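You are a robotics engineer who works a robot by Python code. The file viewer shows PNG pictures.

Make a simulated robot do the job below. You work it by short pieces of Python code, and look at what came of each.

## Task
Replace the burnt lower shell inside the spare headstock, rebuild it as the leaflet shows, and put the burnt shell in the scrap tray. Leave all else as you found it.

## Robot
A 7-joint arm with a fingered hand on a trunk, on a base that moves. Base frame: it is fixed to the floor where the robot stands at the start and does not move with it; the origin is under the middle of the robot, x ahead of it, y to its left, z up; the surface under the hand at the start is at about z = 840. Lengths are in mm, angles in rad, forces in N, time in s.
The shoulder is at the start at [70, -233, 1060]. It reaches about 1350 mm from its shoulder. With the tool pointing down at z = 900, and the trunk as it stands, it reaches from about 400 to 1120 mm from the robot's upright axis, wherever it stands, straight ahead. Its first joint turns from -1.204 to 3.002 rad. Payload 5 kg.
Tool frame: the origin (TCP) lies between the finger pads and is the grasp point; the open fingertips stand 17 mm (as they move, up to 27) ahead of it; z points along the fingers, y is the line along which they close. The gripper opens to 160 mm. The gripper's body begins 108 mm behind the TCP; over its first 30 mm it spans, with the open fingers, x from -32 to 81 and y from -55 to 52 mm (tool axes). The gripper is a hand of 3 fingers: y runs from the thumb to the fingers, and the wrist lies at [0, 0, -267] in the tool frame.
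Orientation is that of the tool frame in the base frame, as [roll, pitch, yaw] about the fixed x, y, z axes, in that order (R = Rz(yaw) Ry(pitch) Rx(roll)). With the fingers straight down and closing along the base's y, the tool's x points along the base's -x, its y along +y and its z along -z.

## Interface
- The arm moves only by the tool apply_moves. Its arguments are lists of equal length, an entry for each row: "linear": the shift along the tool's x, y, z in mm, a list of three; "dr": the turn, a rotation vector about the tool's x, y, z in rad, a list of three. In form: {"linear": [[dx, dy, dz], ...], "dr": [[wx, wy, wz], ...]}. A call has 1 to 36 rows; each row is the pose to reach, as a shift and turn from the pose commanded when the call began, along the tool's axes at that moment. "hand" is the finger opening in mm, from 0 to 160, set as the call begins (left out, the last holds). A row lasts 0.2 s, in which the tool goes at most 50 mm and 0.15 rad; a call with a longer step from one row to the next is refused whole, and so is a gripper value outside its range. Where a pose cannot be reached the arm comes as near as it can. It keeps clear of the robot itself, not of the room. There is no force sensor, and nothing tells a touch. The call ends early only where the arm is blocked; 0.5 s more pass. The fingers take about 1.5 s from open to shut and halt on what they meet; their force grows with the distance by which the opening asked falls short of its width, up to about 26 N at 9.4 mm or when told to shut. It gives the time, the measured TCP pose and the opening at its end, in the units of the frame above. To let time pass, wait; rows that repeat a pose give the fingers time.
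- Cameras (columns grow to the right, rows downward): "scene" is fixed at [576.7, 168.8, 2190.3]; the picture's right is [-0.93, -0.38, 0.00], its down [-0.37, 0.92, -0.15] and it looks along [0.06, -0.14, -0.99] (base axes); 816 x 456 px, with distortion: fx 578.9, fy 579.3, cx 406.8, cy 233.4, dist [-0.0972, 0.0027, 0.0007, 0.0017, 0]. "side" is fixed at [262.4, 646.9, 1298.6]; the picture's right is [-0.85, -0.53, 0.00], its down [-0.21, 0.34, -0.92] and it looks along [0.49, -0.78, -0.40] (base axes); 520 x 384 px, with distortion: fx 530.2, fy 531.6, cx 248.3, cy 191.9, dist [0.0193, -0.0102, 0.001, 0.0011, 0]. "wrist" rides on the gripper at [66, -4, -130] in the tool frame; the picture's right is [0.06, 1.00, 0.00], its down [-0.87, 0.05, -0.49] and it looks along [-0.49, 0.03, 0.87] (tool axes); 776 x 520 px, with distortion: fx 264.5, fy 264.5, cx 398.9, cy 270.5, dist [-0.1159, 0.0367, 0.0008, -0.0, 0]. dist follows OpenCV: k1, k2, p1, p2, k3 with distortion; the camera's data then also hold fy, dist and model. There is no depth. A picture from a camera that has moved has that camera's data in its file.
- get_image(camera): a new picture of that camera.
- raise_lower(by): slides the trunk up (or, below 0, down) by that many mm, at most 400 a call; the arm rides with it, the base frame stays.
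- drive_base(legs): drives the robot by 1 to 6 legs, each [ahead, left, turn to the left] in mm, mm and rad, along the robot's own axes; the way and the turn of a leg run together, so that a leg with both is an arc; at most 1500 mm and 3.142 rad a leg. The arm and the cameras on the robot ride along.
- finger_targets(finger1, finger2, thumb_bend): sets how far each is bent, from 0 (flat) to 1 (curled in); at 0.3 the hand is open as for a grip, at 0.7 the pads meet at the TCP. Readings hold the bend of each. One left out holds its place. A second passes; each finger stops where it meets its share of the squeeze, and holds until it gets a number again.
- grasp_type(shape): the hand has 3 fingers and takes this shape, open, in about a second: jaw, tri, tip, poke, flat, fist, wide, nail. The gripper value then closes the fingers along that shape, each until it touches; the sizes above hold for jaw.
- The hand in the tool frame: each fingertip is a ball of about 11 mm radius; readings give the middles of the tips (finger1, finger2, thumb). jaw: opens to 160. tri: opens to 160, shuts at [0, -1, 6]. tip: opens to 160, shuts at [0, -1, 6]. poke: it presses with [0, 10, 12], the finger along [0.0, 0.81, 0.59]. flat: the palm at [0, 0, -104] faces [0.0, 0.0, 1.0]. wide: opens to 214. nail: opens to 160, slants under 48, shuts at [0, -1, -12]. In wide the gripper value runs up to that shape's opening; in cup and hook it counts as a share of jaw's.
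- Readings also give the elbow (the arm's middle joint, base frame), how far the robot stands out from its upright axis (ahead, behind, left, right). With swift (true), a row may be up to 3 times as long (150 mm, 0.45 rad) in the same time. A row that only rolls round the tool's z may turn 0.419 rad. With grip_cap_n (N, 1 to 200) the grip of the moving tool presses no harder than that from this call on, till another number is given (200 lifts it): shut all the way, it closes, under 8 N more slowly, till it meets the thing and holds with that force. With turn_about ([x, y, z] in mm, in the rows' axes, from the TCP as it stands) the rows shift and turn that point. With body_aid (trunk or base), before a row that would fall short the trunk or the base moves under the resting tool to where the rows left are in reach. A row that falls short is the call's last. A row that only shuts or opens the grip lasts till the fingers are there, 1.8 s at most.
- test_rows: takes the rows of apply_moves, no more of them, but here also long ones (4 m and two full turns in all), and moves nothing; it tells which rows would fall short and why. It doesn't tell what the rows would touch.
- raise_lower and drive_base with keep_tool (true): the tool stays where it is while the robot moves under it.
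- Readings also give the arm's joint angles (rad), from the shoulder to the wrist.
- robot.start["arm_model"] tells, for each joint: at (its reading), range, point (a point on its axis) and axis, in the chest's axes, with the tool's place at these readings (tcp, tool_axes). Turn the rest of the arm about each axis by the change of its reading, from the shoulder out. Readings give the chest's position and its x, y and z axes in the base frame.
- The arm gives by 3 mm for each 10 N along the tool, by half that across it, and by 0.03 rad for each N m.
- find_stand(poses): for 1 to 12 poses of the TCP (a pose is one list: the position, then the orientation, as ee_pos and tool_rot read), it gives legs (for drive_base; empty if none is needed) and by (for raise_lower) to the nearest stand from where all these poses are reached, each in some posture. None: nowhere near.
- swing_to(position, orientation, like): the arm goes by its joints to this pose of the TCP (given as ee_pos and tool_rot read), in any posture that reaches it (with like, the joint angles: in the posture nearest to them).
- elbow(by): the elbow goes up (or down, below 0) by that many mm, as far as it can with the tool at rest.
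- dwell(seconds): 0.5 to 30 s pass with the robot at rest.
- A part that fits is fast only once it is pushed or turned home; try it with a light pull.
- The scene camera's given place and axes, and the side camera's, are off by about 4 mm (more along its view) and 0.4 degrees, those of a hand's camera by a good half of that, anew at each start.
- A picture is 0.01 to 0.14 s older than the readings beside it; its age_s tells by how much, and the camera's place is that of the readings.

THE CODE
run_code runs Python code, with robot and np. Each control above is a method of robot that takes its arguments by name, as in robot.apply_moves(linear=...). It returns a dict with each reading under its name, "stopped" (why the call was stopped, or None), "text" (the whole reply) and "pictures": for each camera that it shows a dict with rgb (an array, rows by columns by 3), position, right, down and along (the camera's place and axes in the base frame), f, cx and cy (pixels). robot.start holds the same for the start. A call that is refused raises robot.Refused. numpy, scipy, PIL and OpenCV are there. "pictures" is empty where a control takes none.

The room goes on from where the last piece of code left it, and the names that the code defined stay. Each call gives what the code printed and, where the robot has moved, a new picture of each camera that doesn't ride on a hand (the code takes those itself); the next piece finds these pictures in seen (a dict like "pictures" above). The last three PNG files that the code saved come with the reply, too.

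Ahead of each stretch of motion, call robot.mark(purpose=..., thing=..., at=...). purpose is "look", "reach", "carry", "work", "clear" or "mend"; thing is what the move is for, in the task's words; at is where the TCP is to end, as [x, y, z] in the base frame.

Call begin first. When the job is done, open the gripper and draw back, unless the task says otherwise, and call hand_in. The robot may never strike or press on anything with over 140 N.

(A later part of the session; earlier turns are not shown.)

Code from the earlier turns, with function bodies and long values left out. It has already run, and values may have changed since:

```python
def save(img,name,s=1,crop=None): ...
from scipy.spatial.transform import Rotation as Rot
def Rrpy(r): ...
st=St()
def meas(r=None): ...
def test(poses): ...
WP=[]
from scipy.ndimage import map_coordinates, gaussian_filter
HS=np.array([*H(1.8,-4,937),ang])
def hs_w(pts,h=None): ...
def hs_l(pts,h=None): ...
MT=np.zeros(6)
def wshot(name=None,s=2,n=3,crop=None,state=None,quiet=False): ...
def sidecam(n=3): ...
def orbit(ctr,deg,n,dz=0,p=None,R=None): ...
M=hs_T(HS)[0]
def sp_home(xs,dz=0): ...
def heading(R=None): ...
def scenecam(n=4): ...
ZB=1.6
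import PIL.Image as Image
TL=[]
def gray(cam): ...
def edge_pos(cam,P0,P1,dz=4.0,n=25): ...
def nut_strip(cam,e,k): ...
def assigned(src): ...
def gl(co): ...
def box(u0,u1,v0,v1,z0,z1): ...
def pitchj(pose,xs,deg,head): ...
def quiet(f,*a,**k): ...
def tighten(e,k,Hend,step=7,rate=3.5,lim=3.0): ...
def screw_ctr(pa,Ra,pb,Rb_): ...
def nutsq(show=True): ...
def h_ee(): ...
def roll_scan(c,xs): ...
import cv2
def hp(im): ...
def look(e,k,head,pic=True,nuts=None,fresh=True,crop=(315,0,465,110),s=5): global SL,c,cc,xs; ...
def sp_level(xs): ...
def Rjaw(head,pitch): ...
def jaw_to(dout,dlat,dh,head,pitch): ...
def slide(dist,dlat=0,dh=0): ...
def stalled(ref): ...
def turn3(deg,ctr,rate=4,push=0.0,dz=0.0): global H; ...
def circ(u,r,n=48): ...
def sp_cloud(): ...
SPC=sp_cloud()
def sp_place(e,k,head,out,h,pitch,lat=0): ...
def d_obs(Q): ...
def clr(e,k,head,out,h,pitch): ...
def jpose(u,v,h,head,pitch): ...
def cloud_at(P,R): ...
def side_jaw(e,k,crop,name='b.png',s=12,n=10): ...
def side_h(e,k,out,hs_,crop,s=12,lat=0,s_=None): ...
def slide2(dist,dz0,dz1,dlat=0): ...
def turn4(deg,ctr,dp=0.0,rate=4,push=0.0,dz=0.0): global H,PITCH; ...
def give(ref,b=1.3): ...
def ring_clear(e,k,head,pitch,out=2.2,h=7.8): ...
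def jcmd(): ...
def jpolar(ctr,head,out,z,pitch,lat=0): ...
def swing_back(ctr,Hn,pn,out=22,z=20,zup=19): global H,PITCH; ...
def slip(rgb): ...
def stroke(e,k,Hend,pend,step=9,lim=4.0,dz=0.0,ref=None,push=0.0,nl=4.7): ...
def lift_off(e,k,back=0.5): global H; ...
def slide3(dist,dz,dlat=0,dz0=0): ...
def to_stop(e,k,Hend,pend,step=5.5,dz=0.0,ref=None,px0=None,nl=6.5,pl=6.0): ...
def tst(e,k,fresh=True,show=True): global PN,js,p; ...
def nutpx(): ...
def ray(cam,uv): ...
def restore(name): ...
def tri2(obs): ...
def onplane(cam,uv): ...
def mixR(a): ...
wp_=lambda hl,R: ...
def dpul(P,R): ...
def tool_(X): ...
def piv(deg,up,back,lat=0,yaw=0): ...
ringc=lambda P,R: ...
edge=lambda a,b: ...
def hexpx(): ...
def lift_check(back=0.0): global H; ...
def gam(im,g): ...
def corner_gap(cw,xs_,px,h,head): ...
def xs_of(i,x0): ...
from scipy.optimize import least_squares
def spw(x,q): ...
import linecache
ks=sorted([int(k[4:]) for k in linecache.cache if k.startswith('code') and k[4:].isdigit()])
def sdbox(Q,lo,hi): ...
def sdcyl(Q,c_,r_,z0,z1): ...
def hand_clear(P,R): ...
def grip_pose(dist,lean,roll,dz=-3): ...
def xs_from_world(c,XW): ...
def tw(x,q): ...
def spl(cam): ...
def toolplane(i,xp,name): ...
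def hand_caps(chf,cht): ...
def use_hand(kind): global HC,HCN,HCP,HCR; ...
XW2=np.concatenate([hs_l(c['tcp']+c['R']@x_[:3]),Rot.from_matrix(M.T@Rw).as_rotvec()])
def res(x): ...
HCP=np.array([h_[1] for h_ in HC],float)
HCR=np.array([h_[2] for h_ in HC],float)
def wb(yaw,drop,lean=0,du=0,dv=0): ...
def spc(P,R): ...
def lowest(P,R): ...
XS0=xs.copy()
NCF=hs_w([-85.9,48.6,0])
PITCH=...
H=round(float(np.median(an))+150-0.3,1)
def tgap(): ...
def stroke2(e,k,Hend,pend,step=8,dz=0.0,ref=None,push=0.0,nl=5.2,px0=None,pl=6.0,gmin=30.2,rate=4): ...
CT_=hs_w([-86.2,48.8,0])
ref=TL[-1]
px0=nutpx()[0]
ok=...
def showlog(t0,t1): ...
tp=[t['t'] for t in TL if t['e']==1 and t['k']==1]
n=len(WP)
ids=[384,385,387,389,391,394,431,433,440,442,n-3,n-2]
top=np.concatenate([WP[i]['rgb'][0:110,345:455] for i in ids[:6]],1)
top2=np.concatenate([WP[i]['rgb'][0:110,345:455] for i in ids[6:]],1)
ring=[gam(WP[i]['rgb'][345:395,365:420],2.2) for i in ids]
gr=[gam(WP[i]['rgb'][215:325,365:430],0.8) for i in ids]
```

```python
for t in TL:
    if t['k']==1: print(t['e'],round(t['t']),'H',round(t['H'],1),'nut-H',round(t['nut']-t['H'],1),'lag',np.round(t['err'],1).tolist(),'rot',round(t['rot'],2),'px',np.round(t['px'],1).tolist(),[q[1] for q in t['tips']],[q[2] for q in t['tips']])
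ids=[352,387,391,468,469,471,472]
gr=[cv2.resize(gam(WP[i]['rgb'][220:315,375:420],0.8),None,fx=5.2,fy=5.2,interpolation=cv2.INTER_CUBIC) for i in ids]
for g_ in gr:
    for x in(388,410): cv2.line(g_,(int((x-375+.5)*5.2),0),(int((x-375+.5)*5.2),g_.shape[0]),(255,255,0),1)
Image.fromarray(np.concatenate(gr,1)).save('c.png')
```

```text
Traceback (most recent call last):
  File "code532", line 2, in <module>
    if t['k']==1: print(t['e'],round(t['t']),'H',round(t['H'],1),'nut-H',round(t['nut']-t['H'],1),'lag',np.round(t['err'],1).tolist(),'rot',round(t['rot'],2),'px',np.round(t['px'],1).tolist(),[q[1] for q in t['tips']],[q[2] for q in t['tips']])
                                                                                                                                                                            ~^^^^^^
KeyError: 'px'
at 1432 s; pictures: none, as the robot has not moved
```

```python
for t in TL:
    if t['k']==1: print(t['e'],round(t['t']),'H',round(t['H'],1),'nut-H',round(t['nut']-t['H'],1),'lag',np.round(t['err'],1).tolist(),'rot',round(t['rot'],2),[q[1] for q in t['tips']],[q[2] for q in t['tips']])
ids=[352,387,391,468,469,471,472]
gr=[cv2.resize(gam(WP[i]['rgb'][220:315,375:420],0.8),None,fx=5.2,fy=5.2,interpolation=cv2.INTER_CUBIC) for i in ids]
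for g_ in gr:
    for x in(388,410): cv2.line(g_,(int((x-375+.5)*5.2),0),(int((x-375+.5)*5.2),g_.shape[0]),(255,255,0),1)
Image.fromarray(np.concatenate(gr,1)).save('c.png')
s_=sidecam(16);save(s_['rgb'],'a.png',16,(175,150,260,205))
```

```text
1 1133 H 174.0 nut-H -1.5 lag [-2.1, 0.9, -1.3] rot -0.47 [14.3, 14.7, -17.2] [-10.8, -11.6, -11.7]
1 1137 H 165.5 nut-H 1.6 lag [-1.2, 2.4, -1.2] rot -0.12 [14.3, 14.7, -17.2] [-10.8, -11.6, -11.7]
1 1140 H 157.0 nut-H 1.9 lag [-0.2, 2.0, -0.8] rot -0.01 [14.3, 14.7, -17.2] [-10.8, -11.6, -11.7]
1 1143 H 148.5 nut-H 2.2 lag [-0.7, 1.8, -1.4] rot 0.28 [14.3, 14.7, -17.2] [-10.8, -11.6, -11.7]
1 1147 H 140.0 nut-H 1.5 lag [-0.5, 2.3, 0.0] rot 0.12 [14.3, 14.7, -17.2] [-10.8, -11.6, -11.7]
1 1154 H 133.8 nut-H 3.5 lag [-1.7, 3.5, -1.7] rot 0.21 [14.3, 14.7, -17.2] [-10.8, -11.6, -11.7]
1 1160 H 127.8 nut-H 2.8 lag [0.4, 3.0, -1.1] rot 0.34 [14.3, 14.7, -17.2] [-10.8, -11.6, -11.7]
1 1172 H 190.6 nut-H -0.4 lag [-2.0, 2.1, -1.7] rot -0.06 [15.5, 14.7, -17.2] [-10.2, -11.6, -11.7]
1 1176 H 182.2 nut-H 2.3 lag [-2.4, 2.6, 0.6] rot 0.26 [15.5, 14.7, -17.2] [-10.2, -11.6, -11.7]
1 1179 H 173.7 nut-H 3.2 lag [-0.4, 0.5, -1.4] rot 0.11 [15.5, 14.7, -17.2] [-10.2, -11.6, -11.7]
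1 1182 H 165.3 nut-H 2.7 lag [-0.9, 2.8, -1.6] rot 0.14 [15.5, 14.7, -17.2] [-10.2, -11.6, -11.7]
1 1186 H 156.9 nut-H 1.9 lag [-0.4, 4.3, -1.0] rot 0.25 [15.5, 14.7, -17.2] [-10.2, -11.6, -11.7]
1 1189 H 148.9 nut-H 1.4 lag [-1.4, 3.8, -2.5] rot 0.27 [15.5, 15.9, -17.2] [-10.2, -10.0, -11.7]
1 1192 H 141.0 nut-H 3.4 lag [-0.2, 3.7, -1.3] rot 0.31 [15.5, 15.9, -17.2] [-10.2, -10.0, -11.7]
1 1195 H 134.2 nut-H 5.7 lag [0.4, 4.7, -1.8] rot 0.64 [15.5, 15.4, -17.2] [-10.2, -9.7, -11.7]
1 1198 H 130.4 nut-H 4.1 lag [-0.6, 3.4, -0.9] rot 0.22 [15.5, 15.2, -17.2] [-10.2, -9.8, -11.7]
1 1201 H 126.5 nut-H 5.4 lag [-0.8, 4.2, -0.7] rot 0.54 [15.5, 14.9, -17.2] [-10.2, -11.2, -11.7]
1 1202 H 131.1 nut-H -2.2 lag [-0.8, 3.0, -2.5] rot -0.37 [15.5, 14.9, -17.2] [-10.2, -11.2, -11.7]
1 1212 H 190.2 nut-H 2.0 lag [0.1, 1.3, -1.7] rot -0.17 [15.5, 14.9, -17.2] [-10.2, -11.2, -11.7]
1 1215 H 185.3 nut-H 3.5 lag [-2.5, 3.6, -0.3] rot 0.27 [15.5, 14.9, -16.8] [-10.2, -11.2, -13.3]
1 1219 H 180.4 nut-H 2.8 lag [-1.6, 3.1, -0.3] rot 0.33 [15.5, 14.9, -16.8] [-10.2, -11.2, -13.3]
1 1222 H 175.5 nut-H 3.6 lag [0.4, 4.5, 0.2] rot 0.67 [15.5, 15.8, -16.8] [-10.2, -10.8, -13.3]
1 1225 H 170.6 nut-H 4.1 lag [-0.8, 3.5, -0.4] rot 0.46 [15.5, 15.8, -16.8] [-10.2, -10.8, -13.3]
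1 1228 H 165.7 nut-H 5.3 lag [-0.5, 4.3, -1.3] rot 0.44 [15.5, 15.8, -16.8] [-10.2, -10.8, -13.3]
1 1231 H 160.7 nut-H 5.0 lag [-0.1, 5.3, -0.3] rot 0.65 [15.5, 15.8, -16.8] [-10.2, -10.8, -13.3]
1 1234 H 155.8 nut-H 5.5 lag [-0.9, 5.7, -1.5] rot 0.77 [15.5, 15.8, -16.8] [-10.2, -10.8, -13.3]
1 1237 H 150.9 nut-H 5.3 lag [0.3, 5.0, -1.6] rot 0.42 [15.5, 15.8, -16.8] [-10.2, -10.8, -13.3]
1 1240 H 146.0 nut-H 5.5 lag [-0.1, 4.4, 0.6] rot 0.62 [15.5, 15.8, -16.6] [-10.2, -10.8, -12.8]
1 1243 H 141.3 nut-H 5.8 lag [0.0, 5.0, 0.1] rot 0.55 [15.5, 15.8, -16.3] [-10.2, -10.8, -12.8]
1 1246 H 136.7 nut-H 4.6 lag [0.2, 5.8, -1.4] rot 0.65 [15.5, 15.8, -16.1] [-10.2, -10.8, -12.2]
1 1249 H 132.0 nut-H 7.3 lag [0.3, 9.8, -1.3] rot 0.77 [15.5, 17.2, -16.1] [-10.2, -11.0, -12.2]
1 1250 H 138.6 nut-H 1.3 lag [-1.0, 1.7, -2.2] rot -0.54 [15.5, 16.1, -16.1] [-10.2, -10.7, -12.2]
-1 1309 H 161.5 nut-H 1.5 lag [-0.9, 1.7, -1.9] rot -0.18 [14.8, 13.7, -18.3] [-12.0, -11.5, -12.8]
-1 1313 H 153.3 nut-H 1.4 lag [-1.7, 2.1, -2.5] rot 0.03 [14.8, 13.7, -18.3] [-12.0, -11.5, -12.8]
-1 1316 H 145.2 nut-H 2.5 lag [0.1, 2.4, -1.9] rot -0.16 [13.8, 13.7, -18.3] [-11.0, -11.5, -12.8]
-1 1319 H 137.0 nut-H 1.9 lag [-0.8, 2.4, -2.8] rot 0.01 [13.8, 13.7, -18.3] [-11.0, -11.5, -12.8]
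-1 1326 H 128.0 nut-H 1.8 lag [-0.6, 1.1, -2.5] rot -0.2 [12.6, 11.8, -17.3] [-12.2, -11.4, -12.9]
-1 1340 H 190.3 nut-H 0.9 lag [-1.6, 1.9, -0.8] rot 0.21 [13.2, 12.5, -16.6] [-10.1, -11.6, -11.9]
-1 1344 H 182.0 nut-H 4.2 lag [-2.0, 2.5, -2.8] rot 0.07 [13.8, 14.9, -17.7] [-10.8, -10.2, -11.2]
-1 1347 H 174.0 nut-H 2.7 lag [-2.3, 1.0, -2.6] rot -0.11 [14.3, 14.2, -16.3] [-9.4, -10.2, -11.6]
-1 1350 H 166.0 nut-H 5.4 lag [-0.2, 1.9, -3.2] rot -0.05 [4.8, 4.3, -6.8] [-13.7, -15.1, -16.6]
-1 1425 H 171.8 nut-H 0.5 lag [-1.5, 3.0, -2.5] rot 0.03 [13.5, 12.8, -17.7] [-11.1, -10.5, -12.8]
-1 1428 H 163.5 nut-H 1.7 lag [-1.0, 2.0, -2.1] rot 0.06 [12.7, 13.3, -17.7] [-10.9, -11.9, -12.8]
-1 1432 H 155.2 nut-H 10.7 lag [-0.4, 1.8, -2.7] rot 0.0 [4.0, 4.5, -5.5] [-12.5, -13.5, -15.4]
at 1434 s; pictures: c.png, a.png
```

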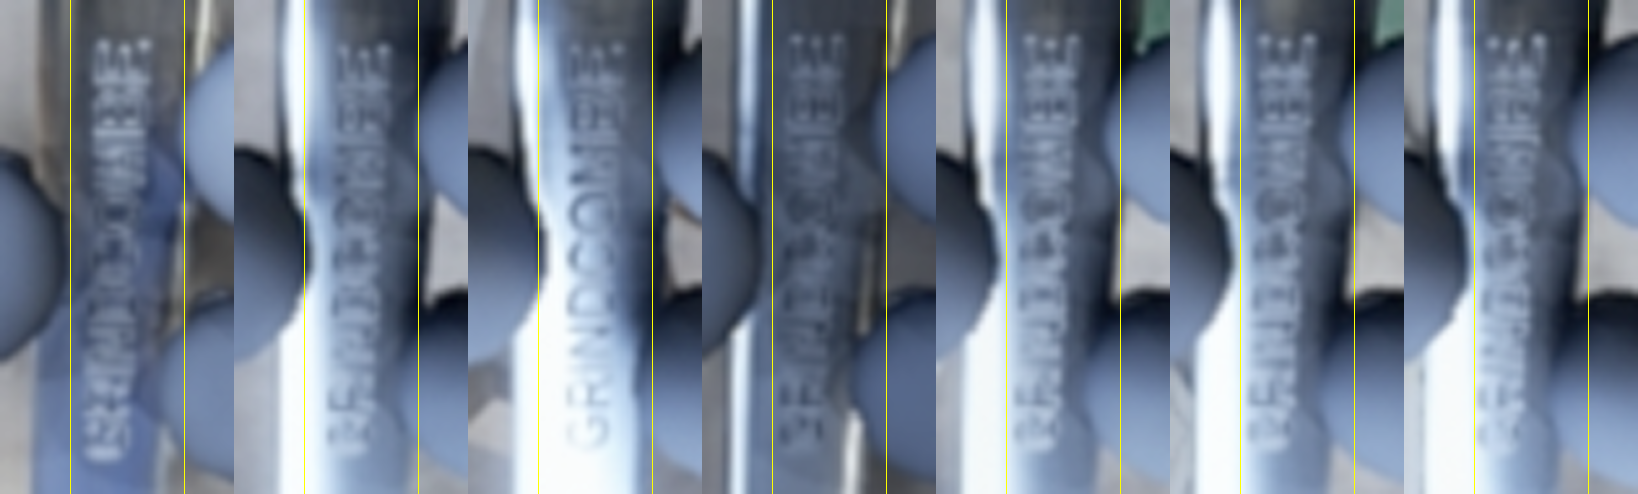

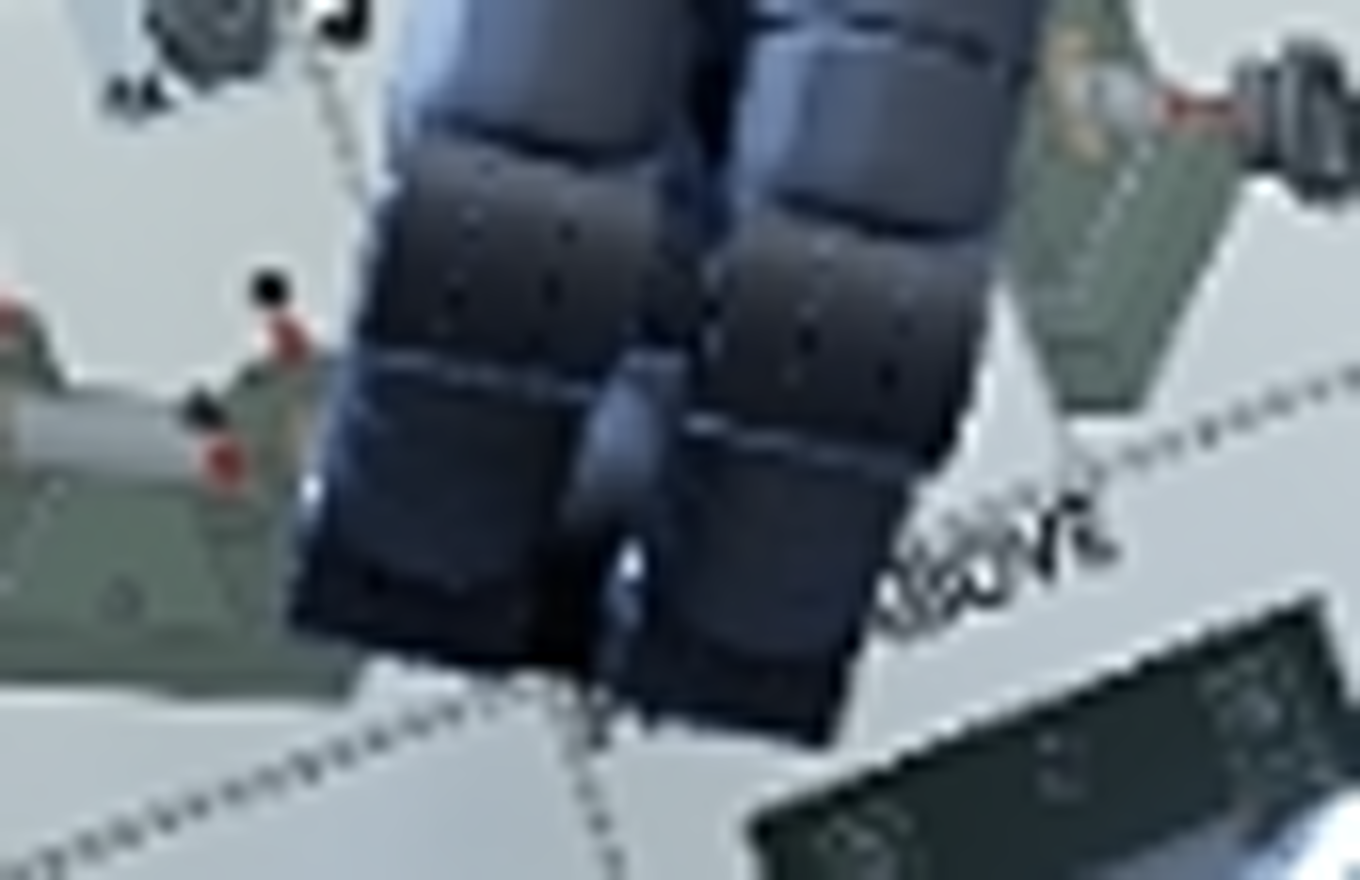

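```python
print('ZB',ZB,'MT',MT)
XW1=np.array([-69.72,49.,5.81,0.06,0.52,0.38])
for nm,X_ in(('XW1',XW1),('XW2',XW2)):
    print(nm,{n:round(float(d_obs(hs_l(np.array([spw(X_,q) for q in Q])))['flat']),1) for n,Q in SPC.items()},hs_l(np.array([spw(X_,q) for q in SPC['ring']]))[:,2].min())
print('head z range',SPC['head'][:,2].min(),SPC['head'][:,2].max())
def ringhole(i):
    g=WP[i]['rgb'].astype(float).mean(2);g=gaussian_filter(g,0.7)
    # outer lower edge and sides of the ring: strongest radial edges of an ellipse
    best=None
    t=np.linspace(0,2*np.pi,48,endpoint=False);gy,gx=np.gradient(g)
    def f(x):
        cx,cy,th,a,b=x;ct,st_=np.cos(th),np.sin(th);X=cx+a*np.cos(t)*ct-b*np.sin(t)*st_;Y=cy+a*np.cos(t)*st_+b*np.sin(t)*ct
        nx=np.cos(t)/a*ct-np.sin(t)/b*st_;ny=np.cos(t)/a*st_+np.sin(t)/b*ct;nn=np.hypot(nx,ny)
        return -np.mean(np.cbrt((map_coordinates(gx,[Y,X],order=1)*nx+map_coordinates(gy,[Y,X],order=1)*ny)/nn))
    from scipy.optimize import differential_evolution
    r=differential_evolution(f,[(386,398),(364,378),(-.5,.2),(11.5,14.5),(7.5,10)],seed=1,tol=1e-4,popsize=10,maxiter=80);return r.x
for i in [352,368,369,373,374,375,378,381,384,385,387,389,391,394,398,399,403,407,411,428,429,430,431,432,433,434,435,436,439,440,441,442,467,468,469,470,471,472]:
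    x=ringhole(i);w_=WP[i];pe,Re=w_['ee']
    print(i,'ring %.1f %.1f tilt %.0f'%(x[0],x[1],np.degrees(-x[2])),'h_ee %.1f'%((pe+Re@np.array([97.5,-5.5,1.4]))[2]-HS[2]+ZB),'h_cam %.1f'%((w_['tcp']+w_['R']@np.array([97.5,-5.5,1.4]))[2]-HS[2]+ZB),'pitch',round(np.degrees(np.arcsin(-Re[2,0])),1),'roll',round(np.degrees(np.arcsin(Re[2,1])),1))
```

```text
ZB 1.6 MT [ 3.18 -0.86 -1.34 -4.69 -6.37  0.12]
XW1 {'head': 0.4, 'shank': 10.0, 'ring': 40.0} -93.67905437187903
XW2 {'head': -2.5, 'shank': 8.7, 'ring': 40.9} -98.97160274796283
head z range -86.1 -79.3
352 ring 391.0 373.2 tilt 14 h_ee -74.4 h_cam -73.9 pitch 0.0 roll -0.2
368 ring 396.5 375.3 tilt 21 h_ee 6.5 h_cam 8.1 pitch 4.0 roll 8.2
369 ring 398.0 374.6 tilt 29 h_ee 6.0 h_cam 6.2 pitch 4.0 roll 8.1
373 ring 392.0 372.0 tilt 5 h_ee 42.6 h_cam 43.5 pitch 11.6 roll 10.2
374 ring 392.0 372.0 tilt 5 h_ee 10.4 h_cam 10.8 pitch 11.6 roll 10.2
375 ring 391.7 372.1 tilt 9 h_ee 6.5 h_cam 5.6 pitch 11.6 roll 10.2
378 ring 393.1 371.9 tilt 10 h_ee 5.5 h_cam 6.3 pitch 14.8 roll 11.2
381 ring 392.9 371.0 tilt 10 h_ee 6.5 h_cam 7.2 pitch 18.7 roll 12.1
384 ring 392.0 372.2 tilt 9 h_ee 11.4 h_cam 11.5 pitch 15.3 roll 11.5
385 ring 391.7 372.0 tilt 7 h_ee 6.4 h_cam 7.7 pitch 15.3 roll 11.5
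387 ring 393.2 372.3 tilt 9 h_ee 7.9 h_cam 6.7 pitch 15.5 roll 11.5
389 ring 393.9 371.5 tilt 8 h_ee 6.1 h_cam 7.1 pitch 15.9 roll 11.5
391 ring 395.0 371.1 tilt 10 h_ee 7.4 h_cam 6.9 pitch 16.6 roll 11.8
394 ring 395.4 370.6 tilt 7 h_ee 6.4 h_cam 7.4 pitch 19.1 roll 12.4
398 ring 392.8 371.7 tilt 7 h_ee 13.3 h_cam 14.2 pitch 15.0 roll 11.4
399 ring 392.8 371.7 tilt 7 h_ee 6.5 h_cam 7.3 pitch 15.0 roll 11.4
403 ring 395.9 371.5 tilt 9 h_ee 5.6 h_cam 6.5 pitch 15.1 roll 11.9
407 ring 398.0 371.1 tilt 10 h_ee 6.3 h_cam 7.8 pitch 15.1 roll 11.4
411 ring 398.0 367.2 tilt -11 h_ee 7.0 h_cam 8.6 pitch 17.0 roll 12.1
428 ring 391.2 372.5 tilt 7 h_ee -67.8 h_cam -67.7 pitch 0.1 roll 0.0
429 ring 391.4 372.5 tilt 8 h_ee 40.2 h_cam 40.3 pitch 12.1 roll 7.7
430 ring 391.4 372.5 tilt 8 h_ee 10.3 h_cam 10.7 pitch 12.5 roll 7.8
431 ring 390.3 372.2 tilt 4 h_ee 6.5 h_cam 6.5 pitch 12.4 roll 7.6
432 ring 390.4 372.5 tilt 7 h_ee 6.4 h_cam 7.5 pitch 14.3 roll 8.1
433 ring 390.6 371.7 tilt 6 h_ee 6.5 h_cam 7.0 pitch 16.0 roll 8.6
434 ring 391.2 371.0 tilt 5 h_ee 7.0 h_cam 7.9 pitch 18.3 roll 9.4
435 ring 388.6 373.1 tilt 5 h_ee 7.7 h_cam 8.0 pitch 19.8 roll 9.6
436 ring 387.5 369.3 tilt -0 h_ee 11.9 h_cam 11.9 pitch 19.8 roll 9.8
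439 ring 388.0 369.1 tilt 1 h_ee 10.9 h_cam 10.8 pitch 16.0 roll 4.7
440 ring 386.8 369.1 tilt 0 h_ee 3.6 h_cam 4.9 pitch 16.0 roll 4.7
441 ring 392.2 369.3 tilt -1 h_ee 6.7 h_cam 7.5 pitch 16.0 roll 4.8
442 ring 391.0 365.4 tilt -0 h_ee 6.4 h_cam 6.7 pitch 16.3 roll 4.5
467 ring 390.1 376.0 tilt 8 h_ee -66.9 h_cam -68.0 pitch 0.1 roll -0.0
468 ring 389.7 372.3 tilt 5 h_ee -62.3 h_cam -63.1 pitch 0.1 roll -0.0
469 ring 390.2 372.8 tilt 10 h_ee 35.2 h_cam 35.0 pitch 12.0 roll 11.6
470 ring 390.2 372.8 tilt 10 h_ee 11.4 h_cam 11.6 pitch 12.4 roll 11.6
471 ring 389.7 372.5 tilt 9 h_ee 7.2 h_cam 8.6 pitch 12.4 roll 11.3
472 ring 388.8 373.5 tilt 11 h_ee 6.9 h_cam 8.1 pitch 14.3 roll 11.7
at 1434 s; pictures: none, as the robot has not moved
```

```python
for i in list(range(255,353)):
    w_=WP[i];t_=np.array(w_['tips']);R_=w_['cmd'][1]
    print(i,*np.round(hs_l(w_['cmd'][0])).astype(int),'h',round(heading(R_)),'p',round(np.degrees(np.arcsin(-R_[2,0]))),'r',round(np.degrees(np.arcsin(R_[2,1]))),'g',round((t_[0,1]+t_[1,1])/2-t_[2,1],1),*np.round(t_[:,1]).astype(int),'z',round(t_[0,2]))
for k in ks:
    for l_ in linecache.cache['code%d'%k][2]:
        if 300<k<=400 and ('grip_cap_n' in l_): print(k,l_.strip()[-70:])
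```

```text
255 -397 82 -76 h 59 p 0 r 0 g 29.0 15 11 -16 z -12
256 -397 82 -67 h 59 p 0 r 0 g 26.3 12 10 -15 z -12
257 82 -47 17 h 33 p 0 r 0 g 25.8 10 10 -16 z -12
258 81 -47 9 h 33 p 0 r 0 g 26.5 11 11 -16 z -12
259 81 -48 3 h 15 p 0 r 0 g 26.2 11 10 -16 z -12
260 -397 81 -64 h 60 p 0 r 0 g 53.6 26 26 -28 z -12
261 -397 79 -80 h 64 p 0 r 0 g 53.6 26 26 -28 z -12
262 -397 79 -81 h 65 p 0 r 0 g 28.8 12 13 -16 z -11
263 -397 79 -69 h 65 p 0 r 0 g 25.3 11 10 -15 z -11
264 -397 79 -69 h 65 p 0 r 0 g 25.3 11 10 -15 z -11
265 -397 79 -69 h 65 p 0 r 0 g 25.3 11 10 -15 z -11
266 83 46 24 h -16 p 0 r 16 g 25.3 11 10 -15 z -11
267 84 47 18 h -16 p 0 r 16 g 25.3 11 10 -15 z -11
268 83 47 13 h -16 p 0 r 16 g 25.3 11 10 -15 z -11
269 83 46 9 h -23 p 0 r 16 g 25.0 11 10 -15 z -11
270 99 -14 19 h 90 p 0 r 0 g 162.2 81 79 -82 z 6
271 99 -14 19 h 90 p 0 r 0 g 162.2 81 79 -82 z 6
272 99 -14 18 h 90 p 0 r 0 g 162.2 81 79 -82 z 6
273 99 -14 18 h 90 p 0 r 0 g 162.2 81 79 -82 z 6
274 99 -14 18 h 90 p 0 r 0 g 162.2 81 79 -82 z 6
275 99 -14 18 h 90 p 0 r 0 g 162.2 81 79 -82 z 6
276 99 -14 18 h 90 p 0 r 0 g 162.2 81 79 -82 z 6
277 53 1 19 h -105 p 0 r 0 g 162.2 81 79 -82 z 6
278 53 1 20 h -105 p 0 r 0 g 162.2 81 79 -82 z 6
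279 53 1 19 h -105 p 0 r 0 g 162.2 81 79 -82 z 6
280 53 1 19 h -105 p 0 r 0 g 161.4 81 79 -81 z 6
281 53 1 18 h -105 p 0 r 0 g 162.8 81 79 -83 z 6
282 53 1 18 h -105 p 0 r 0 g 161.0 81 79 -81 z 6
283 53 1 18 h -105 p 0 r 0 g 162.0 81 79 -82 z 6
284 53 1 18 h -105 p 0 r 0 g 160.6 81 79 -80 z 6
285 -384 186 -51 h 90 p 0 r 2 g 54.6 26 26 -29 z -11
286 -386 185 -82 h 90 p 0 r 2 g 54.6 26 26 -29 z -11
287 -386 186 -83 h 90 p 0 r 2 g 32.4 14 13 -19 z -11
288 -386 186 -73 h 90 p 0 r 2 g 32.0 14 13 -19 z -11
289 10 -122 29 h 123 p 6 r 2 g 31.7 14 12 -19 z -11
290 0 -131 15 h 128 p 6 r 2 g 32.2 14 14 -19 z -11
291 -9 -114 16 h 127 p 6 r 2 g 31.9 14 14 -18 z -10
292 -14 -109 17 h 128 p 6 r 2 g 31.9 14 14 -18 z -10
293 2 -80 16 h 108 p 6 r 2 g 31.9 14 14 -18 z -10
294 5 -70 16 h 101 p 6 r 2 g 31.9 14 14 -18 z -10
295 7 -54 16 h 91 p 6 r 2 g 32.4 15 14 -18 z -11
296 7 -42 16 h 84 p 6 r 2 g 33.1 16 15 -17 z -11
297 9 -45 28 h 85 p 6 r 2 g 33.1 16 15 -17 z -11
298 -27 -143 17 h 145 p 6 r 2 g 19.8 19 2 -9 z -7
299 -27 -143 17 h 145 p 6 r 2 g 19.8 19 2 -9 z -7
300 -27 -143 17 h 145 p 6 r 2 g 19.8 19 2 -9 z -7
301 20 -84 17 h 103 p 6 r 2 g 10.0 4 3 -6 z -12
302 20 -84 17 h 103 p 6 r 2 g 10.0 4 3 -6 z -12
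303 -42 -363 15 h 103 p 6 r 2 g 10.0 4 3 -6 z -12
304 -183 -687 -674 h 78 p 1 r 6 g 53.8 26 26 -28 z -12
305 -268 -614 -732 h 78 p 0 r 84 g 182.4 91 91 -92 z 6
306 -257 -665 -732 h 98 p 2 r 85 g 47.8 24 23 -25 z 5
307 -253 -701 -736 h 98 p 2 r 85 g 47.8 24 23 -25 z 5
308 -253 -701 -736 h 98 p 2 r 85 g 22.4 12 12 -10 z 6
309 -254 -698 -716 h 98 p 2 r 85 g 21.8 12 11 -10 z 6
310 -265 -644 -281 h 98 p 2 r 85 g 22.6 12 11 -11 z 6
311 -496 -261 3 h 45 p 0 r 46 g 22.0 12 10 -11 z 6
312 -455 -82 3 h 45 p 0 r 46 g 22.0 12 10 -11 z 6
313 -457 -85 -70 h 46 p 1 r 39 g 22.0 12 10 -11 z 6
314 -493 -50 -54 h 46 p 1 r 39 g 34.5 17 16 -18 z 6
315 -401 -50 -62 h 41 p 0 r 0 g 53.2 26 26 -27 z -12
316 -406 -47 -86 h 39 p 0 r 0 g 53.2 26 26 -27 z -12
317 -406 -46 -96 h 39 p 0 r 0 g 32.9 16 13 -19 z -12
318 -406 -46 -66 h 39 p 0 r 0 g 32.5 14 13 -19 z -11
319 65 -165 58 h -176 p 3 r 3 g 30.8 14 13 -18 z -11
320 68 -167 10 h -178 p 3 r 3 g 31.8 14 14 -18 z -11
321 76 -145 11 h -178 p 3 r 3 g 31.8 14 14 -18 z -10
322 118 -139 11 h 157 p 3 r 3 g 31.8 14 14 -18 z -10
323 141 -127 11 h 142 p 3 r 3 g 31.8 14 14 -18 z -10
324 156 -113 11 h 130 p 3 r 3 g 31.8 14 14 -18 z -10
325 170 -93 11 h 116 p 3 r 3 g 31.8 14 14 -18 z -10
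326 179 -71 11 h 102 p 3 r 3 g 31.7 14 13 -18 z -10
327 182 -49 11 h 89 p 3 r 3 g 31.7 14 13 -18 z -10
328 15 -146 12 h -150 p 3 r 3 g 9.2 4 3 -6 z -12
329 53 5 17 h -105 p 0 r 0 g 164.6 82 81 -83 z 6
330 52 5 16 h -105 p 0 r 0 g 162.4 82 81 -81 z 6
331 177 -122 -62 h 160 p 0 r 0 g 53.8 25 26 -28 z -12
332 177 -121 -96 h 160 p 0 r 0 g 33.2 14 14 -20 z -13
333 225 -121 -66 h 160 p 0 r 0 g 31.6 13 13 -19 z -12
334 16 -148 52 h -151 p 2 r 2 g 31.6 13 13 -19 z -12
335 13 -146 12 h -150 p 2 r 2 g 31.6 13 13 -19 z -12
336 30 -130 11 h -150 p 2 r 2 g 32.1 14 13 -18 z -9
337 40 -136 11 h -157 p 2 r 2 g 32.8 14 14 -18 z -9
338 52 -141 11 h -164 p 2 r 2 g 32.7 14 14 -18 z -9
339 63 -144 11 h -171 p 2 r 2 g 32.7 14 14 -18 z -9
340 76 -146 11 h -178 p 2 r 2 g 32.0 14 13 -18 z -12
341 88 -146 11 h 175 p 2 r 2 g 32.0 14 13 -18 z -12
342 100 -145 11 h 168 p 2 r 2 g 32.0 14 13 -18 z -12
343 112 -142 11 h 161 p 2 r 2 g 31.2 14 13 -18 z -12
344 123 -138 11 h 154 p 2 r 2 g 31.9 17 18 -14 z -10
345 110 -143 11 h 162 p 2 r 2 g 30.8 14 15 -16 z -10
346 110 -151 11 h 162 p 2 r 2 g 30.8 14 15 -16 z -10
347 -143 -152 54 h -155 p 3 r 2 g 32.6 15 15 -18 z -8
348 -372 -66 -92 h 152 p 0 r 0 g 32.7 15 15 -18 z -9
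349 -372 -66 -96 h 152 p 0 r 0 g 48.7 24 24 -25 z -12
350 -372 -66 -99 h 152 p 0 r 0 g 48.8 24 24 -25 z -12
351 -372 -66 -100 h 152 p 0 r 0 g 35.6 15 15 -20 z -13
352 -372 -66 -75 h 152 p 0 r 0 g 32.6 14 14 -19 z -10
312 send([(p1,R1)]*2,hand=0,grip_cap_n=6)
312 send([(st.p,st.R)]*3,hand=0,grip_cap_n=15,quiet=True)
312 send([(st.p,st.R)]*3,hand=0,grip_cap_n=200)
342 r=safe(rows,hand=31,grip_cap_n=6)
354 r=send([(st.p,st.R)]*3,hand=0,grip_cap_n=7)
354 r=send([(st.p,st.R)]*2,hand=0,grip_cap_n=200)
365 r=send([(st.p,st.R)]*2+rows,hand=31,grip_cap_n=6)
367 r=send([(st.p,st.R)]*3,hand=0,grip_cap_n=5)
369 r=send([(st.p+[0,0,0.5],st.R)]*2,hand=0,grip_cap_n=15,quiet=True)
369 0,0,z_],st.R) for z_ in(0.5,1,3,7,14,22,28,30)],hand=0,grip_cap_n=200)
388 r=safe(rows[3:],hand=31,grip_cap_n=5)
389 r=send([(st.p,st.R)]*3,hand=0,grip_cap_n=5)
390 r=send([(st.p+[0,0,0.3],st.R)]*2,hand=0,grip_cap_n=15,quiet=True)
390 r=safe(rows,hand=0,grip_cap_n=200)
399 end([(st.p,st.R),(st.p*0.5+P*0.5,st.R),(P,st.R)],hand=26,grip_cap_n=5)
at 1434 s; pictures: none, as the robot has not moved
```

```python
xs=XS0.copy();use_hand('nail')
def d_blank(Q): return np.maximum(np.hypot(Q[:,1],Q[:,2]+15)-31.5,np.maximum(Q[:,0]+112,-252-Q[:,0]))
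for pt in(5,7,9):
  for hd_ in(66,58,46,30,14,4,-2,-8):
    S_,P,R=sp_place(-1,1,hd_,2.8,7.2,pt);Q=np.concatenate(list(S_.values()));d_=d_obs(Q)
    Hq=hs_l(P+HCP@R.T)
    print(pt,hd_,'hand hd',round(heading(R)),np.round(hs_l(P)).astype(int).tolist(),{k:round(float(d_[k]),1) for k in('hump','flat','leaf')},'blank',round(d_blank(Q).min(),1),'| hand: blank',round((d_blank(Hq)-HCR).min()),'leaf',hand_clear(P,R)['leaf'][0])
for hd_ in(200,191,172,160):
    for pt in(7,15):
        S_,P,R=sp_place(-1,1,hd_,2.0,7.0,pt);Q=np.concatenate(list(S_.values()));d_=d_obs(Q);print(hd_,pt,{k:round(float(d_[k]),1) for k in('hump','flat','leaf','studPf')})
rows=[jpolar(NCF,hd_,3,z_,7) for hd_,z_ in((150,90),(120,90),(90,90),(60,60),(46,3),(30,3),(20,3),(12,3),(6,3),(0,3),(-6,3))]
print(test(rows))
```

```text
5 66 hand hd -40 [-146, 127, 18] {'hump': 3.7, 'flat': 2.6, 'leaf': -1.8} blank 12.2 | hand: blank 57 leaf 32.1
5 58 hand hd -48 [-156, 118, 18] {'hump': 3.2, 'flat': 2.6, 'leaf': 5.9} blank 11.5 | hand: blank 45 leaf 37.4
5 46 hand hd -60 [-169, 102, 18] {'hump': 2.3, 'flat': 2.6, 'leaf': 32.3} blank 11.3 | hand: blank 28 leaf 48.8
5 30 hand hd -76 [-181, 77, 18] {'hump': 1.6, 'flat': 2.6, 'leaf': 75.5} blank 9.9 | hand: blank 8 leaf 69.9
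5 14 hand hd -92 [-185, 49, 18] {'hump': 1.1, 'flat': 2.6, 'leaf': 107.3} blank 9.4 | hand: blank 1 leaf 93.7
5 4 hand hd -102 [-184, 32, 18] {'hump': 0.5, 'flat': 2.6, 'leaf': 107.5} blank 3.1 | hand: blank -1 leaf 106.7
5 -2 hand hd -108 [-181, 21, 18] {'hump': 0.2, 'flat': 2.6, 'leaf': 107.8} blank -1.3 | hand: blank -1 leaf 114.9
5 -8 hand hd -114 [-178, 12, 18] {'hump': -0.3, 'flat': 2.6, 'leaf': 107.9} blank -3.7 | hand: blank 0 leaf 123.3
7 66 hand hd -40 [-145, 127, 21] {'hump': 3.5, 'flat': 2.1, 'leaf': -1.8} blank 12.2 | hand: blank 57 leaf 35.3
7 58 hand hd -48 [-156, 118, 21] {'hump': 3.0, 'flat': 2.1, 'leaf': 9.6} blank 11.5 | hand: blank 46 leaf 40.5
7 46 hand hd -60 [-169, 102, 21] {'hump': 2.1, 'flat': 2.1, 'leaf': 35.9} blank 11.2 | hand: blank 29 leaf 51.9
7 30 hand hd -76 [-180, 76, 21] {'hump': 1.5, 'flat': 2.1, 'leaf': 78.7} blank 10.0 | hand: blank 10 leaf 72.7
7 14 hand hd -92 [-184, 49, 21] {'hump': 1.1, 'flat': 2.1, 'leaf': 107.4} blank 9.3 | hand: blank 3 leaf 95.6
7 4 hand hd -102 [-183, 32, 21] {'hump': 0.5, 'flat': 2.1, 'leaf': 107.5} blank 6.7 | hand: blank 2 leaf 108.3
7 -2 hand hd -108 [-181, 21, 21] {'hump': 0.3, 'flat': 2.1, 'leaf': 107.8} blank 2.0 | hand: blank 2 leaf 116.4
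7 -8 hand hd -114 [-178, 12, 21] {'hump': -0.2, 'flat': 2.1, 'leaf': 107.8} blank -0.9 | hand: blank 3 leaf 124.7
9 66 hand hd -40 [-145, 127, 24] {'hump': 3.4, 'flat': 1.6, 'leaf': -1.3} blank 12.1 | hand: blank 58 leaf 38.7
9 58 hand hd -48 [-156, 117, 24] {'hump': 2.9, 'flat': 1.6, 'leaf': 13.5} blank 11.6 | hand: blank 47 leaf 43.8
9 46 hand hd -60 [-168, 101, 24] {'hump': 2.0, 'flat': 1.6, 'leaf': 39.7} blank 11.1 | hand: blank 31 leaf 55.0
9 30 hand hd -76 [-180, 76, 24] {'hump': 1.4, 'flat': 1.6, 'leaf': 82.1} blank 10.2 | hand: blank 13 leaf 75.5
9 14 hand hd -92 [-184, 49, 24] {'hump': 0.9, 'flat': 1.6, 'leaf': 107.4} blank 9.3 | hand: blank 6 leaf 97.4
9 4 hand hd -102 [-183, 32, 24] {'hump': 0.5, 'flat': 1.6, 'leaf': 107.5} blank 9.3 | hand: blank 5 leaf 110.0
9 -2 hand hd -108 [-180, 22, 24] {'hump': 0.3, 'flat': 1.6, 'leaf': 107.7} blank 4.7 | hand: blank 5 leaf 117.9
9 -8 hand hd -114 [-177, 12, 24] {'hump': -0.1, 'flat': 1.6, 'leaf': 107.7} blank 1.5 | hand: blank 6 leaf 126.1
200 7 {'hump': -0.7, 'flat': 1.9, 'leaf': 109.0, 'studPf': 7.4}
200 15 {'hump': -0.3, 'flat': 0.1, 'leaf': 108.7, 'studPf': 24.9}
191 7 {'hump': -0.6, 'flat': 1.9, 'leaf': 108.8, 'studPf': 7.4}
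191 15 {'hump': -0.5, 'flat': 0.1, 'leaf': 108.7, 'studPf': 25.9}
172 7 {'hump': -0.5, 'flat': 1.9, 'leaf': 63.9, 'studPf': 50.7}
172 15 {'hump': -0.7, 'flat': 0.1, 'leaf': 76.7, 'studPf': 51.1}
160 7 {'hump': -0.1, 'flat': 1.9, 'leaf': 34.1, 'studPf': 81.6}
160 15 {'hump': -0.6, 'flat': 0.1, 'leaf': 47.9, 'studPf': 82.5}
would fall short: row 9, 10, 11 (row 9: joint 5, 7 at its end (1 is at the shoulder); short by 5.0 mm and 0.035 rad; another posture of the arm reaches the last pose; with body_aid the robot looks for a place from which the rows are in reach)
fingertips at the last pose, as now bent (base frame): [[590.0, -78.0, 966.0], [572.0, -103.0, 969.0], [573.0, -84.0, 968.0]]
at 1436 s; pictures: scene, side
```

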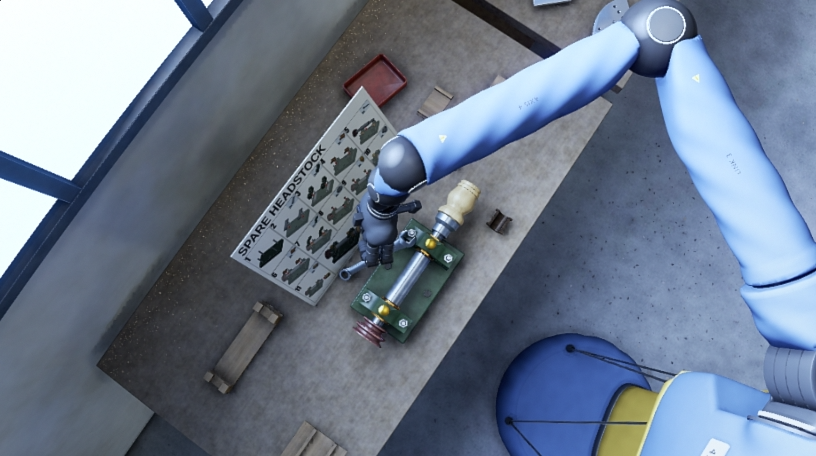

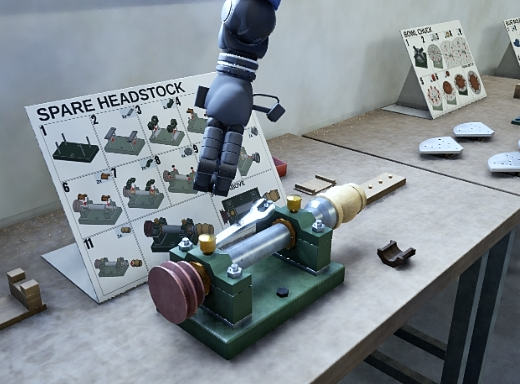

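```python
AM=robot.start['arm_model'];print(AM)
print([n for n in('fk','ik','FK','IK','arm_fk','posture') if n in globals()])
print(st.last['chest position'],st.last['chest axes'],st.last['joint angles'],st.last['ee_pos'],st.last['trunk travel left (down, up)'])
```

```text
{'at': [2.32548, 0.20909, -2.01463, 1.41668, -1.46067, 0.75835, 1.08071], 'range': [[-1.15192, 2.96706], [-0.40143, 2.56563], [-2.56563, 2.56563], [0.03491, 2.51327], [-1.46608, 1.46608], [-2.00713, 2.00713], [-3.00197, 3.00197]], 'point': [[65.0, -143.0, 1.2], [65.0, -230.9, 1.3], [184.6, -265.7, 114.9], [479.7, -313.4, 372.9], [730.8, 30.5, 365.7], [788.5, -0.3, 297.9], [788.9, -0.5, 242.9]], 'axis': [[0.0, -1.0, 0.0021], [0.6885, -0.0016, -0.7252], [0.7094, -0.2061, 0.6739], [-0.5572, 0.4215, 0.7155], [0.6348, -0.3393, 0.6942], [0.4709, 0.8822, 0.0006], [0.0082, -0.0037, -1.0]], 'slides': [False, False, False, False, False, False, False], 'tcp': [790.7, -1.3, 31.2], 'tool_axes': [[-1.0, 0.0002, -0.0082], [0.0003, 1.0, -0.0037], [0.0082, -0.0037, -1.0]]}
['fk', 'ik']
[-105.1, 243.3, 1353.3] [[1.0, -0.0038, -0.0048], [0.0038, 1.0, 0.0043], [0.0048, -0.0043, 1.0]] [1.689, 0.784, -1.84, 1.726, -1.058, 0.178, 0.323] [706.0, 54.1, 969.1] [-747.0, 193.0]
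at 1436 s; pictures: none, as the robot has not moved
```

```python
_at=np.array(AM['at']);_pt=np.array(AM['point']);_ax=np.array(AM['axis']);_ax/=np.linalg.norm(_ax,axis=1)[:,None];QLO,QHI=np.array(AM['range']).T
def fkc(q):
    R=np.eye(3);t=np.zeros(3);pts=[]
    for i in range(7):
        pts.append(R@_pt[i]+t)
        Ri=Rot.from_rotvec(_ax[i]*(q[i]-_at[i])).as_matrix();t=t+R@(_pt[i]-Ri@_pt[i]);R=R@Ri
    return R@np.array(AM['tcp'])+t,R@np.array(AM['tool_axes']).T,pts
CP=np.array(st.last['chest position']);CA=np.array(st.last['chest axes']).T
p_,R_,pts=fkc(st.last['joint angles']);print(CP+CA@p_,st.last['ee_pos'],CP+CA@pts[3],st.last['elbow'],np.degrees(Rot.from_matrix((CA@R_).T@meas()[1]).magnitude()))
def ikc(P,R,q0,q2,cp=None,ca=None):
    cp=CP if cp is None else cp;ca=CA if ca is None else ca
    def f(q):
        p_,R_,_=fkc(q);return np.concatenate([cp+ca@p_-P,200*Rot.from_matrix((ca@R_).T@R).as_rotvec(),[50*(q[2]-q2)]])
    r=least_squares(f,q0);return r.x,np.abs(r.fun).max(),cp+ca@fkc(r.x)[2][3]
for dz in(0,150):
  for q2 in(-1.5,-1.8,-2.1,-2.3,-2.5):
    q=np.array(st.last['joint angles']);q[6]=2.1;out=[]
    for hd_ in(60,30,10,-5):
        P,R=jpolar(NCF,hd_,3,3.5,9);q,e_,el=ikc(P,R,q,q2,CP+[0,0,dz]);out.append('%d: q5 %.2f q6 %.2f q7 %.2f%s'%(hd_,q[4],q[5],q[6],'!' if e_>1 else ''))
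    print(dz,q2,' | '.join(out),np.round(q[:4],2),np.round(el))
```

```text
[704.05  55.87 971.83] [706.0, 54.1, 969.1] [ 379.15 -360.41 1392.5 ] [377.7, -354.8, 1392.2] 0.2315945801914439
0 -1.5 60: q5 -1.44 q6 -0.28 q7 1.91 | 30: q5 -1.59 q6 -0.32 q7 2.55 | 10: q5 -1.70 q6 -0.29 q7 2.98 | -5: q5 -1.76 q6 -0.25 q7 3.30 [ 1.45  0.84 -1.5   1.96] [ 356. -384. 1305.]
0 -1.8 60: q5 -1.29 q6 -0.19 q7 1.95 | 30: q5 -1.43 q6 -0.24 q7 2.57 | 10: q5 -1.52 q6 -0.21 q7 3.00 | -5: q5 -1.58 q6 -0.17 q7 3.31 [ 1.66  0.83 -1.8   1.98] [ 361. -381. 1380.]
0 -2.1 60: q5 -1.11 q6 -0.11 q7 2.00 | 30: q5 -1.25 q6 -0.16 q7 2.61 | 10: q5 -1.33 q6 -0.13 q7 3.03 | -5: q5 -1.38 q6 -0.09 q7 3.34 [ 1.87  0.78 -2.1   2.  ] [ 368. -360. 1459.]
0 -2.3 60: q5 -0.98 q6 -0.06 q7 2.05 | 30: q5 -1.12 q6 -0.10 q7 2.64 | 10: q5 -1.19 q6 -0.08 q7 3.06 | -5: q5 -1.23 q6 -0.04 q7 3.36 [ 2.    0.71 -2.3   2.01] [ 373. -334. 1514.]
0 -2.5 60: q5 -0.83 q6 -0.00 q7 2.10 | 30: q5 -0.96 q6 -0.05 q7 2.69 | 10: q5 -1.02 q6 -0.03 q7 3.10 | -5: q5 -1.06 q6 0.02 q7 3.40 [ 2.12  0.61 -2.5   2.02] [ 379. -292. 1572.]
150 -1.5 60: q5 -1.26 q6 -0.42 q7 1.78 | 30: q5 -1.42 q6 -0.49 q7 2.43 | 10: q5 -1.54 q6 -0.49 q7 2.88 | -5: q5 -1.62 q6 -0.46 q7 3.21 [ 1.22  0.82 -1.5   1.84] [ 344. -373. 1363.]
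150 -1.8 60: q5 -1.12 q6 -0.33 q7 1.85 | 30: q5 -1.27 q6 -0.40 q7 2.48 | 10: q5 -1.38 q6 -0.40 q7 2.92 | -5: q5 -1.45 q6 -0.37 q7 3.24 [ 1.42  0.81 -1.8   1.86] [ 367. -369. 1433.]
150 -2.1 60: q5 -0.96 q6 -0.25 q7 1.92 | 30: q5 -1.11 q6 -0.32 q7 2.54 | 10: q5 -1.20 q6 -0.31 q7 2.97 | -5: q5 -1.26 q6 -0.27 q7 3.28 [ 1.62  0.75 -2.1   1.88] [ 391. -348. 1507.]
150 -2.3 60: q5 -0.84 q6 -0.19 q7 1.99 | 30: q5 -0.98 q6 -0.26 q7 2.59 | 10: q5 -1.07 q6 -0.25 q7 3.01 | -5: q5 -1.12 q6 -0.21 q7 3.33 [ 1.75  0.68 -2.3   1.89] [ 409. -321. 1558.]
150 -2.5 60: q5 -0.70 q6 -0.14 q7 2.06 | 30: q5 -0.84 q6 -0.20 q7 2.65 | 10: q5 -0.92 q6 -0.19 q7 3.07 | -5: q5 -0.96 q6 -0.15 q7 3.38 [ 1.86  0.58 -2.5   1.91] [ 428. -280. 1610.]
at 1436 s; pictures: none, as the robot has not moved
```

```python
BX=np.array(st.last['robot x, y, heading']);print(BX,'base local',hs_l([BX[0],BX[1],0]),M[:,0],st.last['stands out'])
def chest_at(dx,dy,yaw,dz):
    Rz=Rot.from_euler('z',yaw).as_matrix();b=np.array([BX[0],BX[1],0]);return b+[dx,dy,dz]+Rz@(CP-b),Rz@CA
Prest,Rrest=sp_home(XS0,0);Ptray=hs_w([-345,335,-70])
def reach(P,cp,ca): return np.linalg.norm(P+[0,0,212]-(cp+ca@_pt[1]))
print('arm length',np.linalg.norm(_pt[3]-_pt[1])+np.linalg.norm(_pt[4]-_pt[3])+np.linalg.norm(_pt[6]-_pt[4])-55)
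for dx,dy,yaw,dz in((0,0,0,0),(0,0,0,190),(-100,0,0,100),(-200,0,0,100),(-100,100,0,100),(-100,200,0,100),(0,200,0,100),(40,300,0,100),(0,0,-.6,100),(0,0,-1.0,100),(0,100,-.6,100),(0,0,.6,100),(0,200,-.6,100),(0,200,-.6,190)):
    cp,ca=chest_at(dx,dy,yaw,dz);out=[]
    for q2 in(-1.5,-1.8,-2.1):
        q=np.array(st.last['joint angles']);q[6]=2.8
        P,R=jpolar(NCF,-6,3,3.5,9);q,e_,el=ikc(P,R,q,q2,cp,ca);out.append('q5 %.2f q7 %.2f q1 %.2f q2 %.2f%s'%(q[4],q[6],q[0],q[1],'!' if e_>1 else ''))
    print(dx,dy,yaw,dz,' | '.join(out),'dist Cf/rest/tray/bench',[round(reach(X,cp,ca)) for X in(P,Prest,Ptray,hs_w([320,118,-96]))])
```

```text
[-111.5  248.3    0. ] base local [   3.58 -733.65 -935.05] [0.21 0.98 0.  ] [875.0, 280.0, 280.0, 704.0]
arm length 1073.1298904762766
0 0 0 0 q5 -1.76 q7 3.32 q1 1.45 q2 0.84 | q5 -1.58 q7 3.33 q1 1.66 q2 0.83 | q5 -1.38 q7 3.36 q1 1.87 q2 0.77 dist Cf/rest/tray/bench [657, 868, 997, 954]
0 0 0 190 q5 -1.58 q7 3.19 q1 1.16 q2 0.80 | q5 -1.41 q7 3.23 q1 1.37 q2 0.79 | q5 -1.23 q7 3.28 q1 1.56 q2 0.73 dist Cf/rest/tray/bench [734, 948, 1066, 1030]
-100 0 0 100 q5 -1.63 q7 3.09 q1 1.33 q2 0.73 | q5 -1.45 q7 3.12 q1 1.52 q2 0.72 | q5 -1.27 q7 3.18 q1 1.70 q2 0.66 dist Cf/rest/tray/bench [783, 990, 1118, 1075]
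-200 0 0 100 q5 -1.57 q7 2.88 q1 1.36 q2 0.60 | q5 -1.42 q7 2.94 q1 1.52 q2 0.59 | q5 -1.24 q7 3.02 q1 1.67 q2 0.54 dist Cf/rest/tray/bench [876, 1077, 1208, 1163]
-100 100 0 100 q5 -1.56 q7 2.92 q1 1.33 q2 0.86 | q5 -1.41 q7 2.96 q1 1.52 q2 0.85 | q5 -1.25 q7 3.01 q1 1.70 q2 0.80 dist Cf/rest/tray/bench [803, 1029, 1152, 1046]
-100 200 0 100 q5 -1.50 q7 2.73 q1 1.33 q2 0.96 | q5 -1.37 q7 2.77 q1 1.52 q2 0.96 | q5 -1.23 q7 2.83 q1 1.70 q2 0.91 dist Cf/rest/tray/bench [834, 1075, 1193, 1025]
0 200 0 100 q5 -1.51 q7 2.87 q1 1.29 q2 1.11 | q5 -1.40 q7 2.89 q1 1.51 q2 1.10 | q5 -1.27 q7 2.93 q1 1.72 q2 1.06 dist Cf/rest/tray/bench [749, 998, 1111, 936]
40 300 0 100 q5 -1.43 q7 2.68 q1 1.27 q2 1.27 | q5 -1.34 q7 2.70 q1 1.50 q2 1.26 | q5 -1.25 q7 2.73 q1 1.73 q2 1.23 dist Cf/rest/tray/bench [763, 1028, 1131, 888]
0 0 -0.6 100 q5 -1.71 q7 2.98 q1 1.30 q2 0.09 | q5 -1.46 q7 3.03 q1 1.51 q2 0.07 | q5 -1.19 q7 3.13 q1 1.71 q2 -0.01 dist Cf/rest/tray/bench [826, 1030, 1159, 1115]
0 0 -1.0 100 q5 -1.67 q7 2.70 q1 1.26 q2 -0.37 | q5 -1.43 q7 2.78 q1 1.48 q2 -0.39 | q5 -1.14 q7 2.95 q1 1.71 q2 -0.47 dist Cf/rest/tray/bench [912, 1121, 1251, 1177]
0 100 -0.6 100 q5 -1.64 q7 2.82 q1 1.33 q2 0.21 | q5 -1.42 q7 2.87 q1 1.51 q2 0.19 | q5 -1.18 q7 2.98 q1 1.70 q2 0.12 dist Cf/rest/tray/bench [844, 1067, 1192, 1086]
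0 0 0.6 100 q5 -1.40 q7 3.32 q1 1.10 q2 1.64 | q5 -1.43 q7 3.32 q1 1.42 q2 1.64 | q5 -1.47 q7 3.31 q1 1.75 q2 1.66 dist Cf/rest/tray/bench [605, 847, 958, 862]
0 200 -0.6 100 q5 -1.57 q7 2.63 q1 1.34 q2 0.30 | q5 -1.38 q7 2.70 q1 1.51 q2 0.29 | q5 -1.16 q7 2.80 q1 1.68 q2 0.23 dist Cf/rest/tray/bench [874, 1112, 1232, 1067]
0 200 -0.6 190 q5 -1.47 q7 2.54 q1 1.24 q2 0.29 | q5 -1.30 q7 2.63 q1 1.40 q2 0.27 | q5 -1.11 q7 2.75 q1 1.56 q2 0.21 dist Cf/rest/tray/bench [907, 1147, 1262, 1104]
at 1436 s; pictures: none, as the robot has not moved
```

```python
cw=wshot(n=6);s_=sidecam(16);sc2=scenecam(12)
save(cw['rgb'],'a.png',4,(330,0,480,260));save(s_['rgb'],'b.png',12,(195,185,295,260));save(sc2['rgb'],'c.png',10,(325,215,435,300))
```

```text
pic 474 tcp local [-10.16 107.4   34.63] off cmd [ 0.54 -1.13  3.12] rot [-0.6 -3.2  0.8]
at 1440 s; pictures: a.png, b.png, c.png
```

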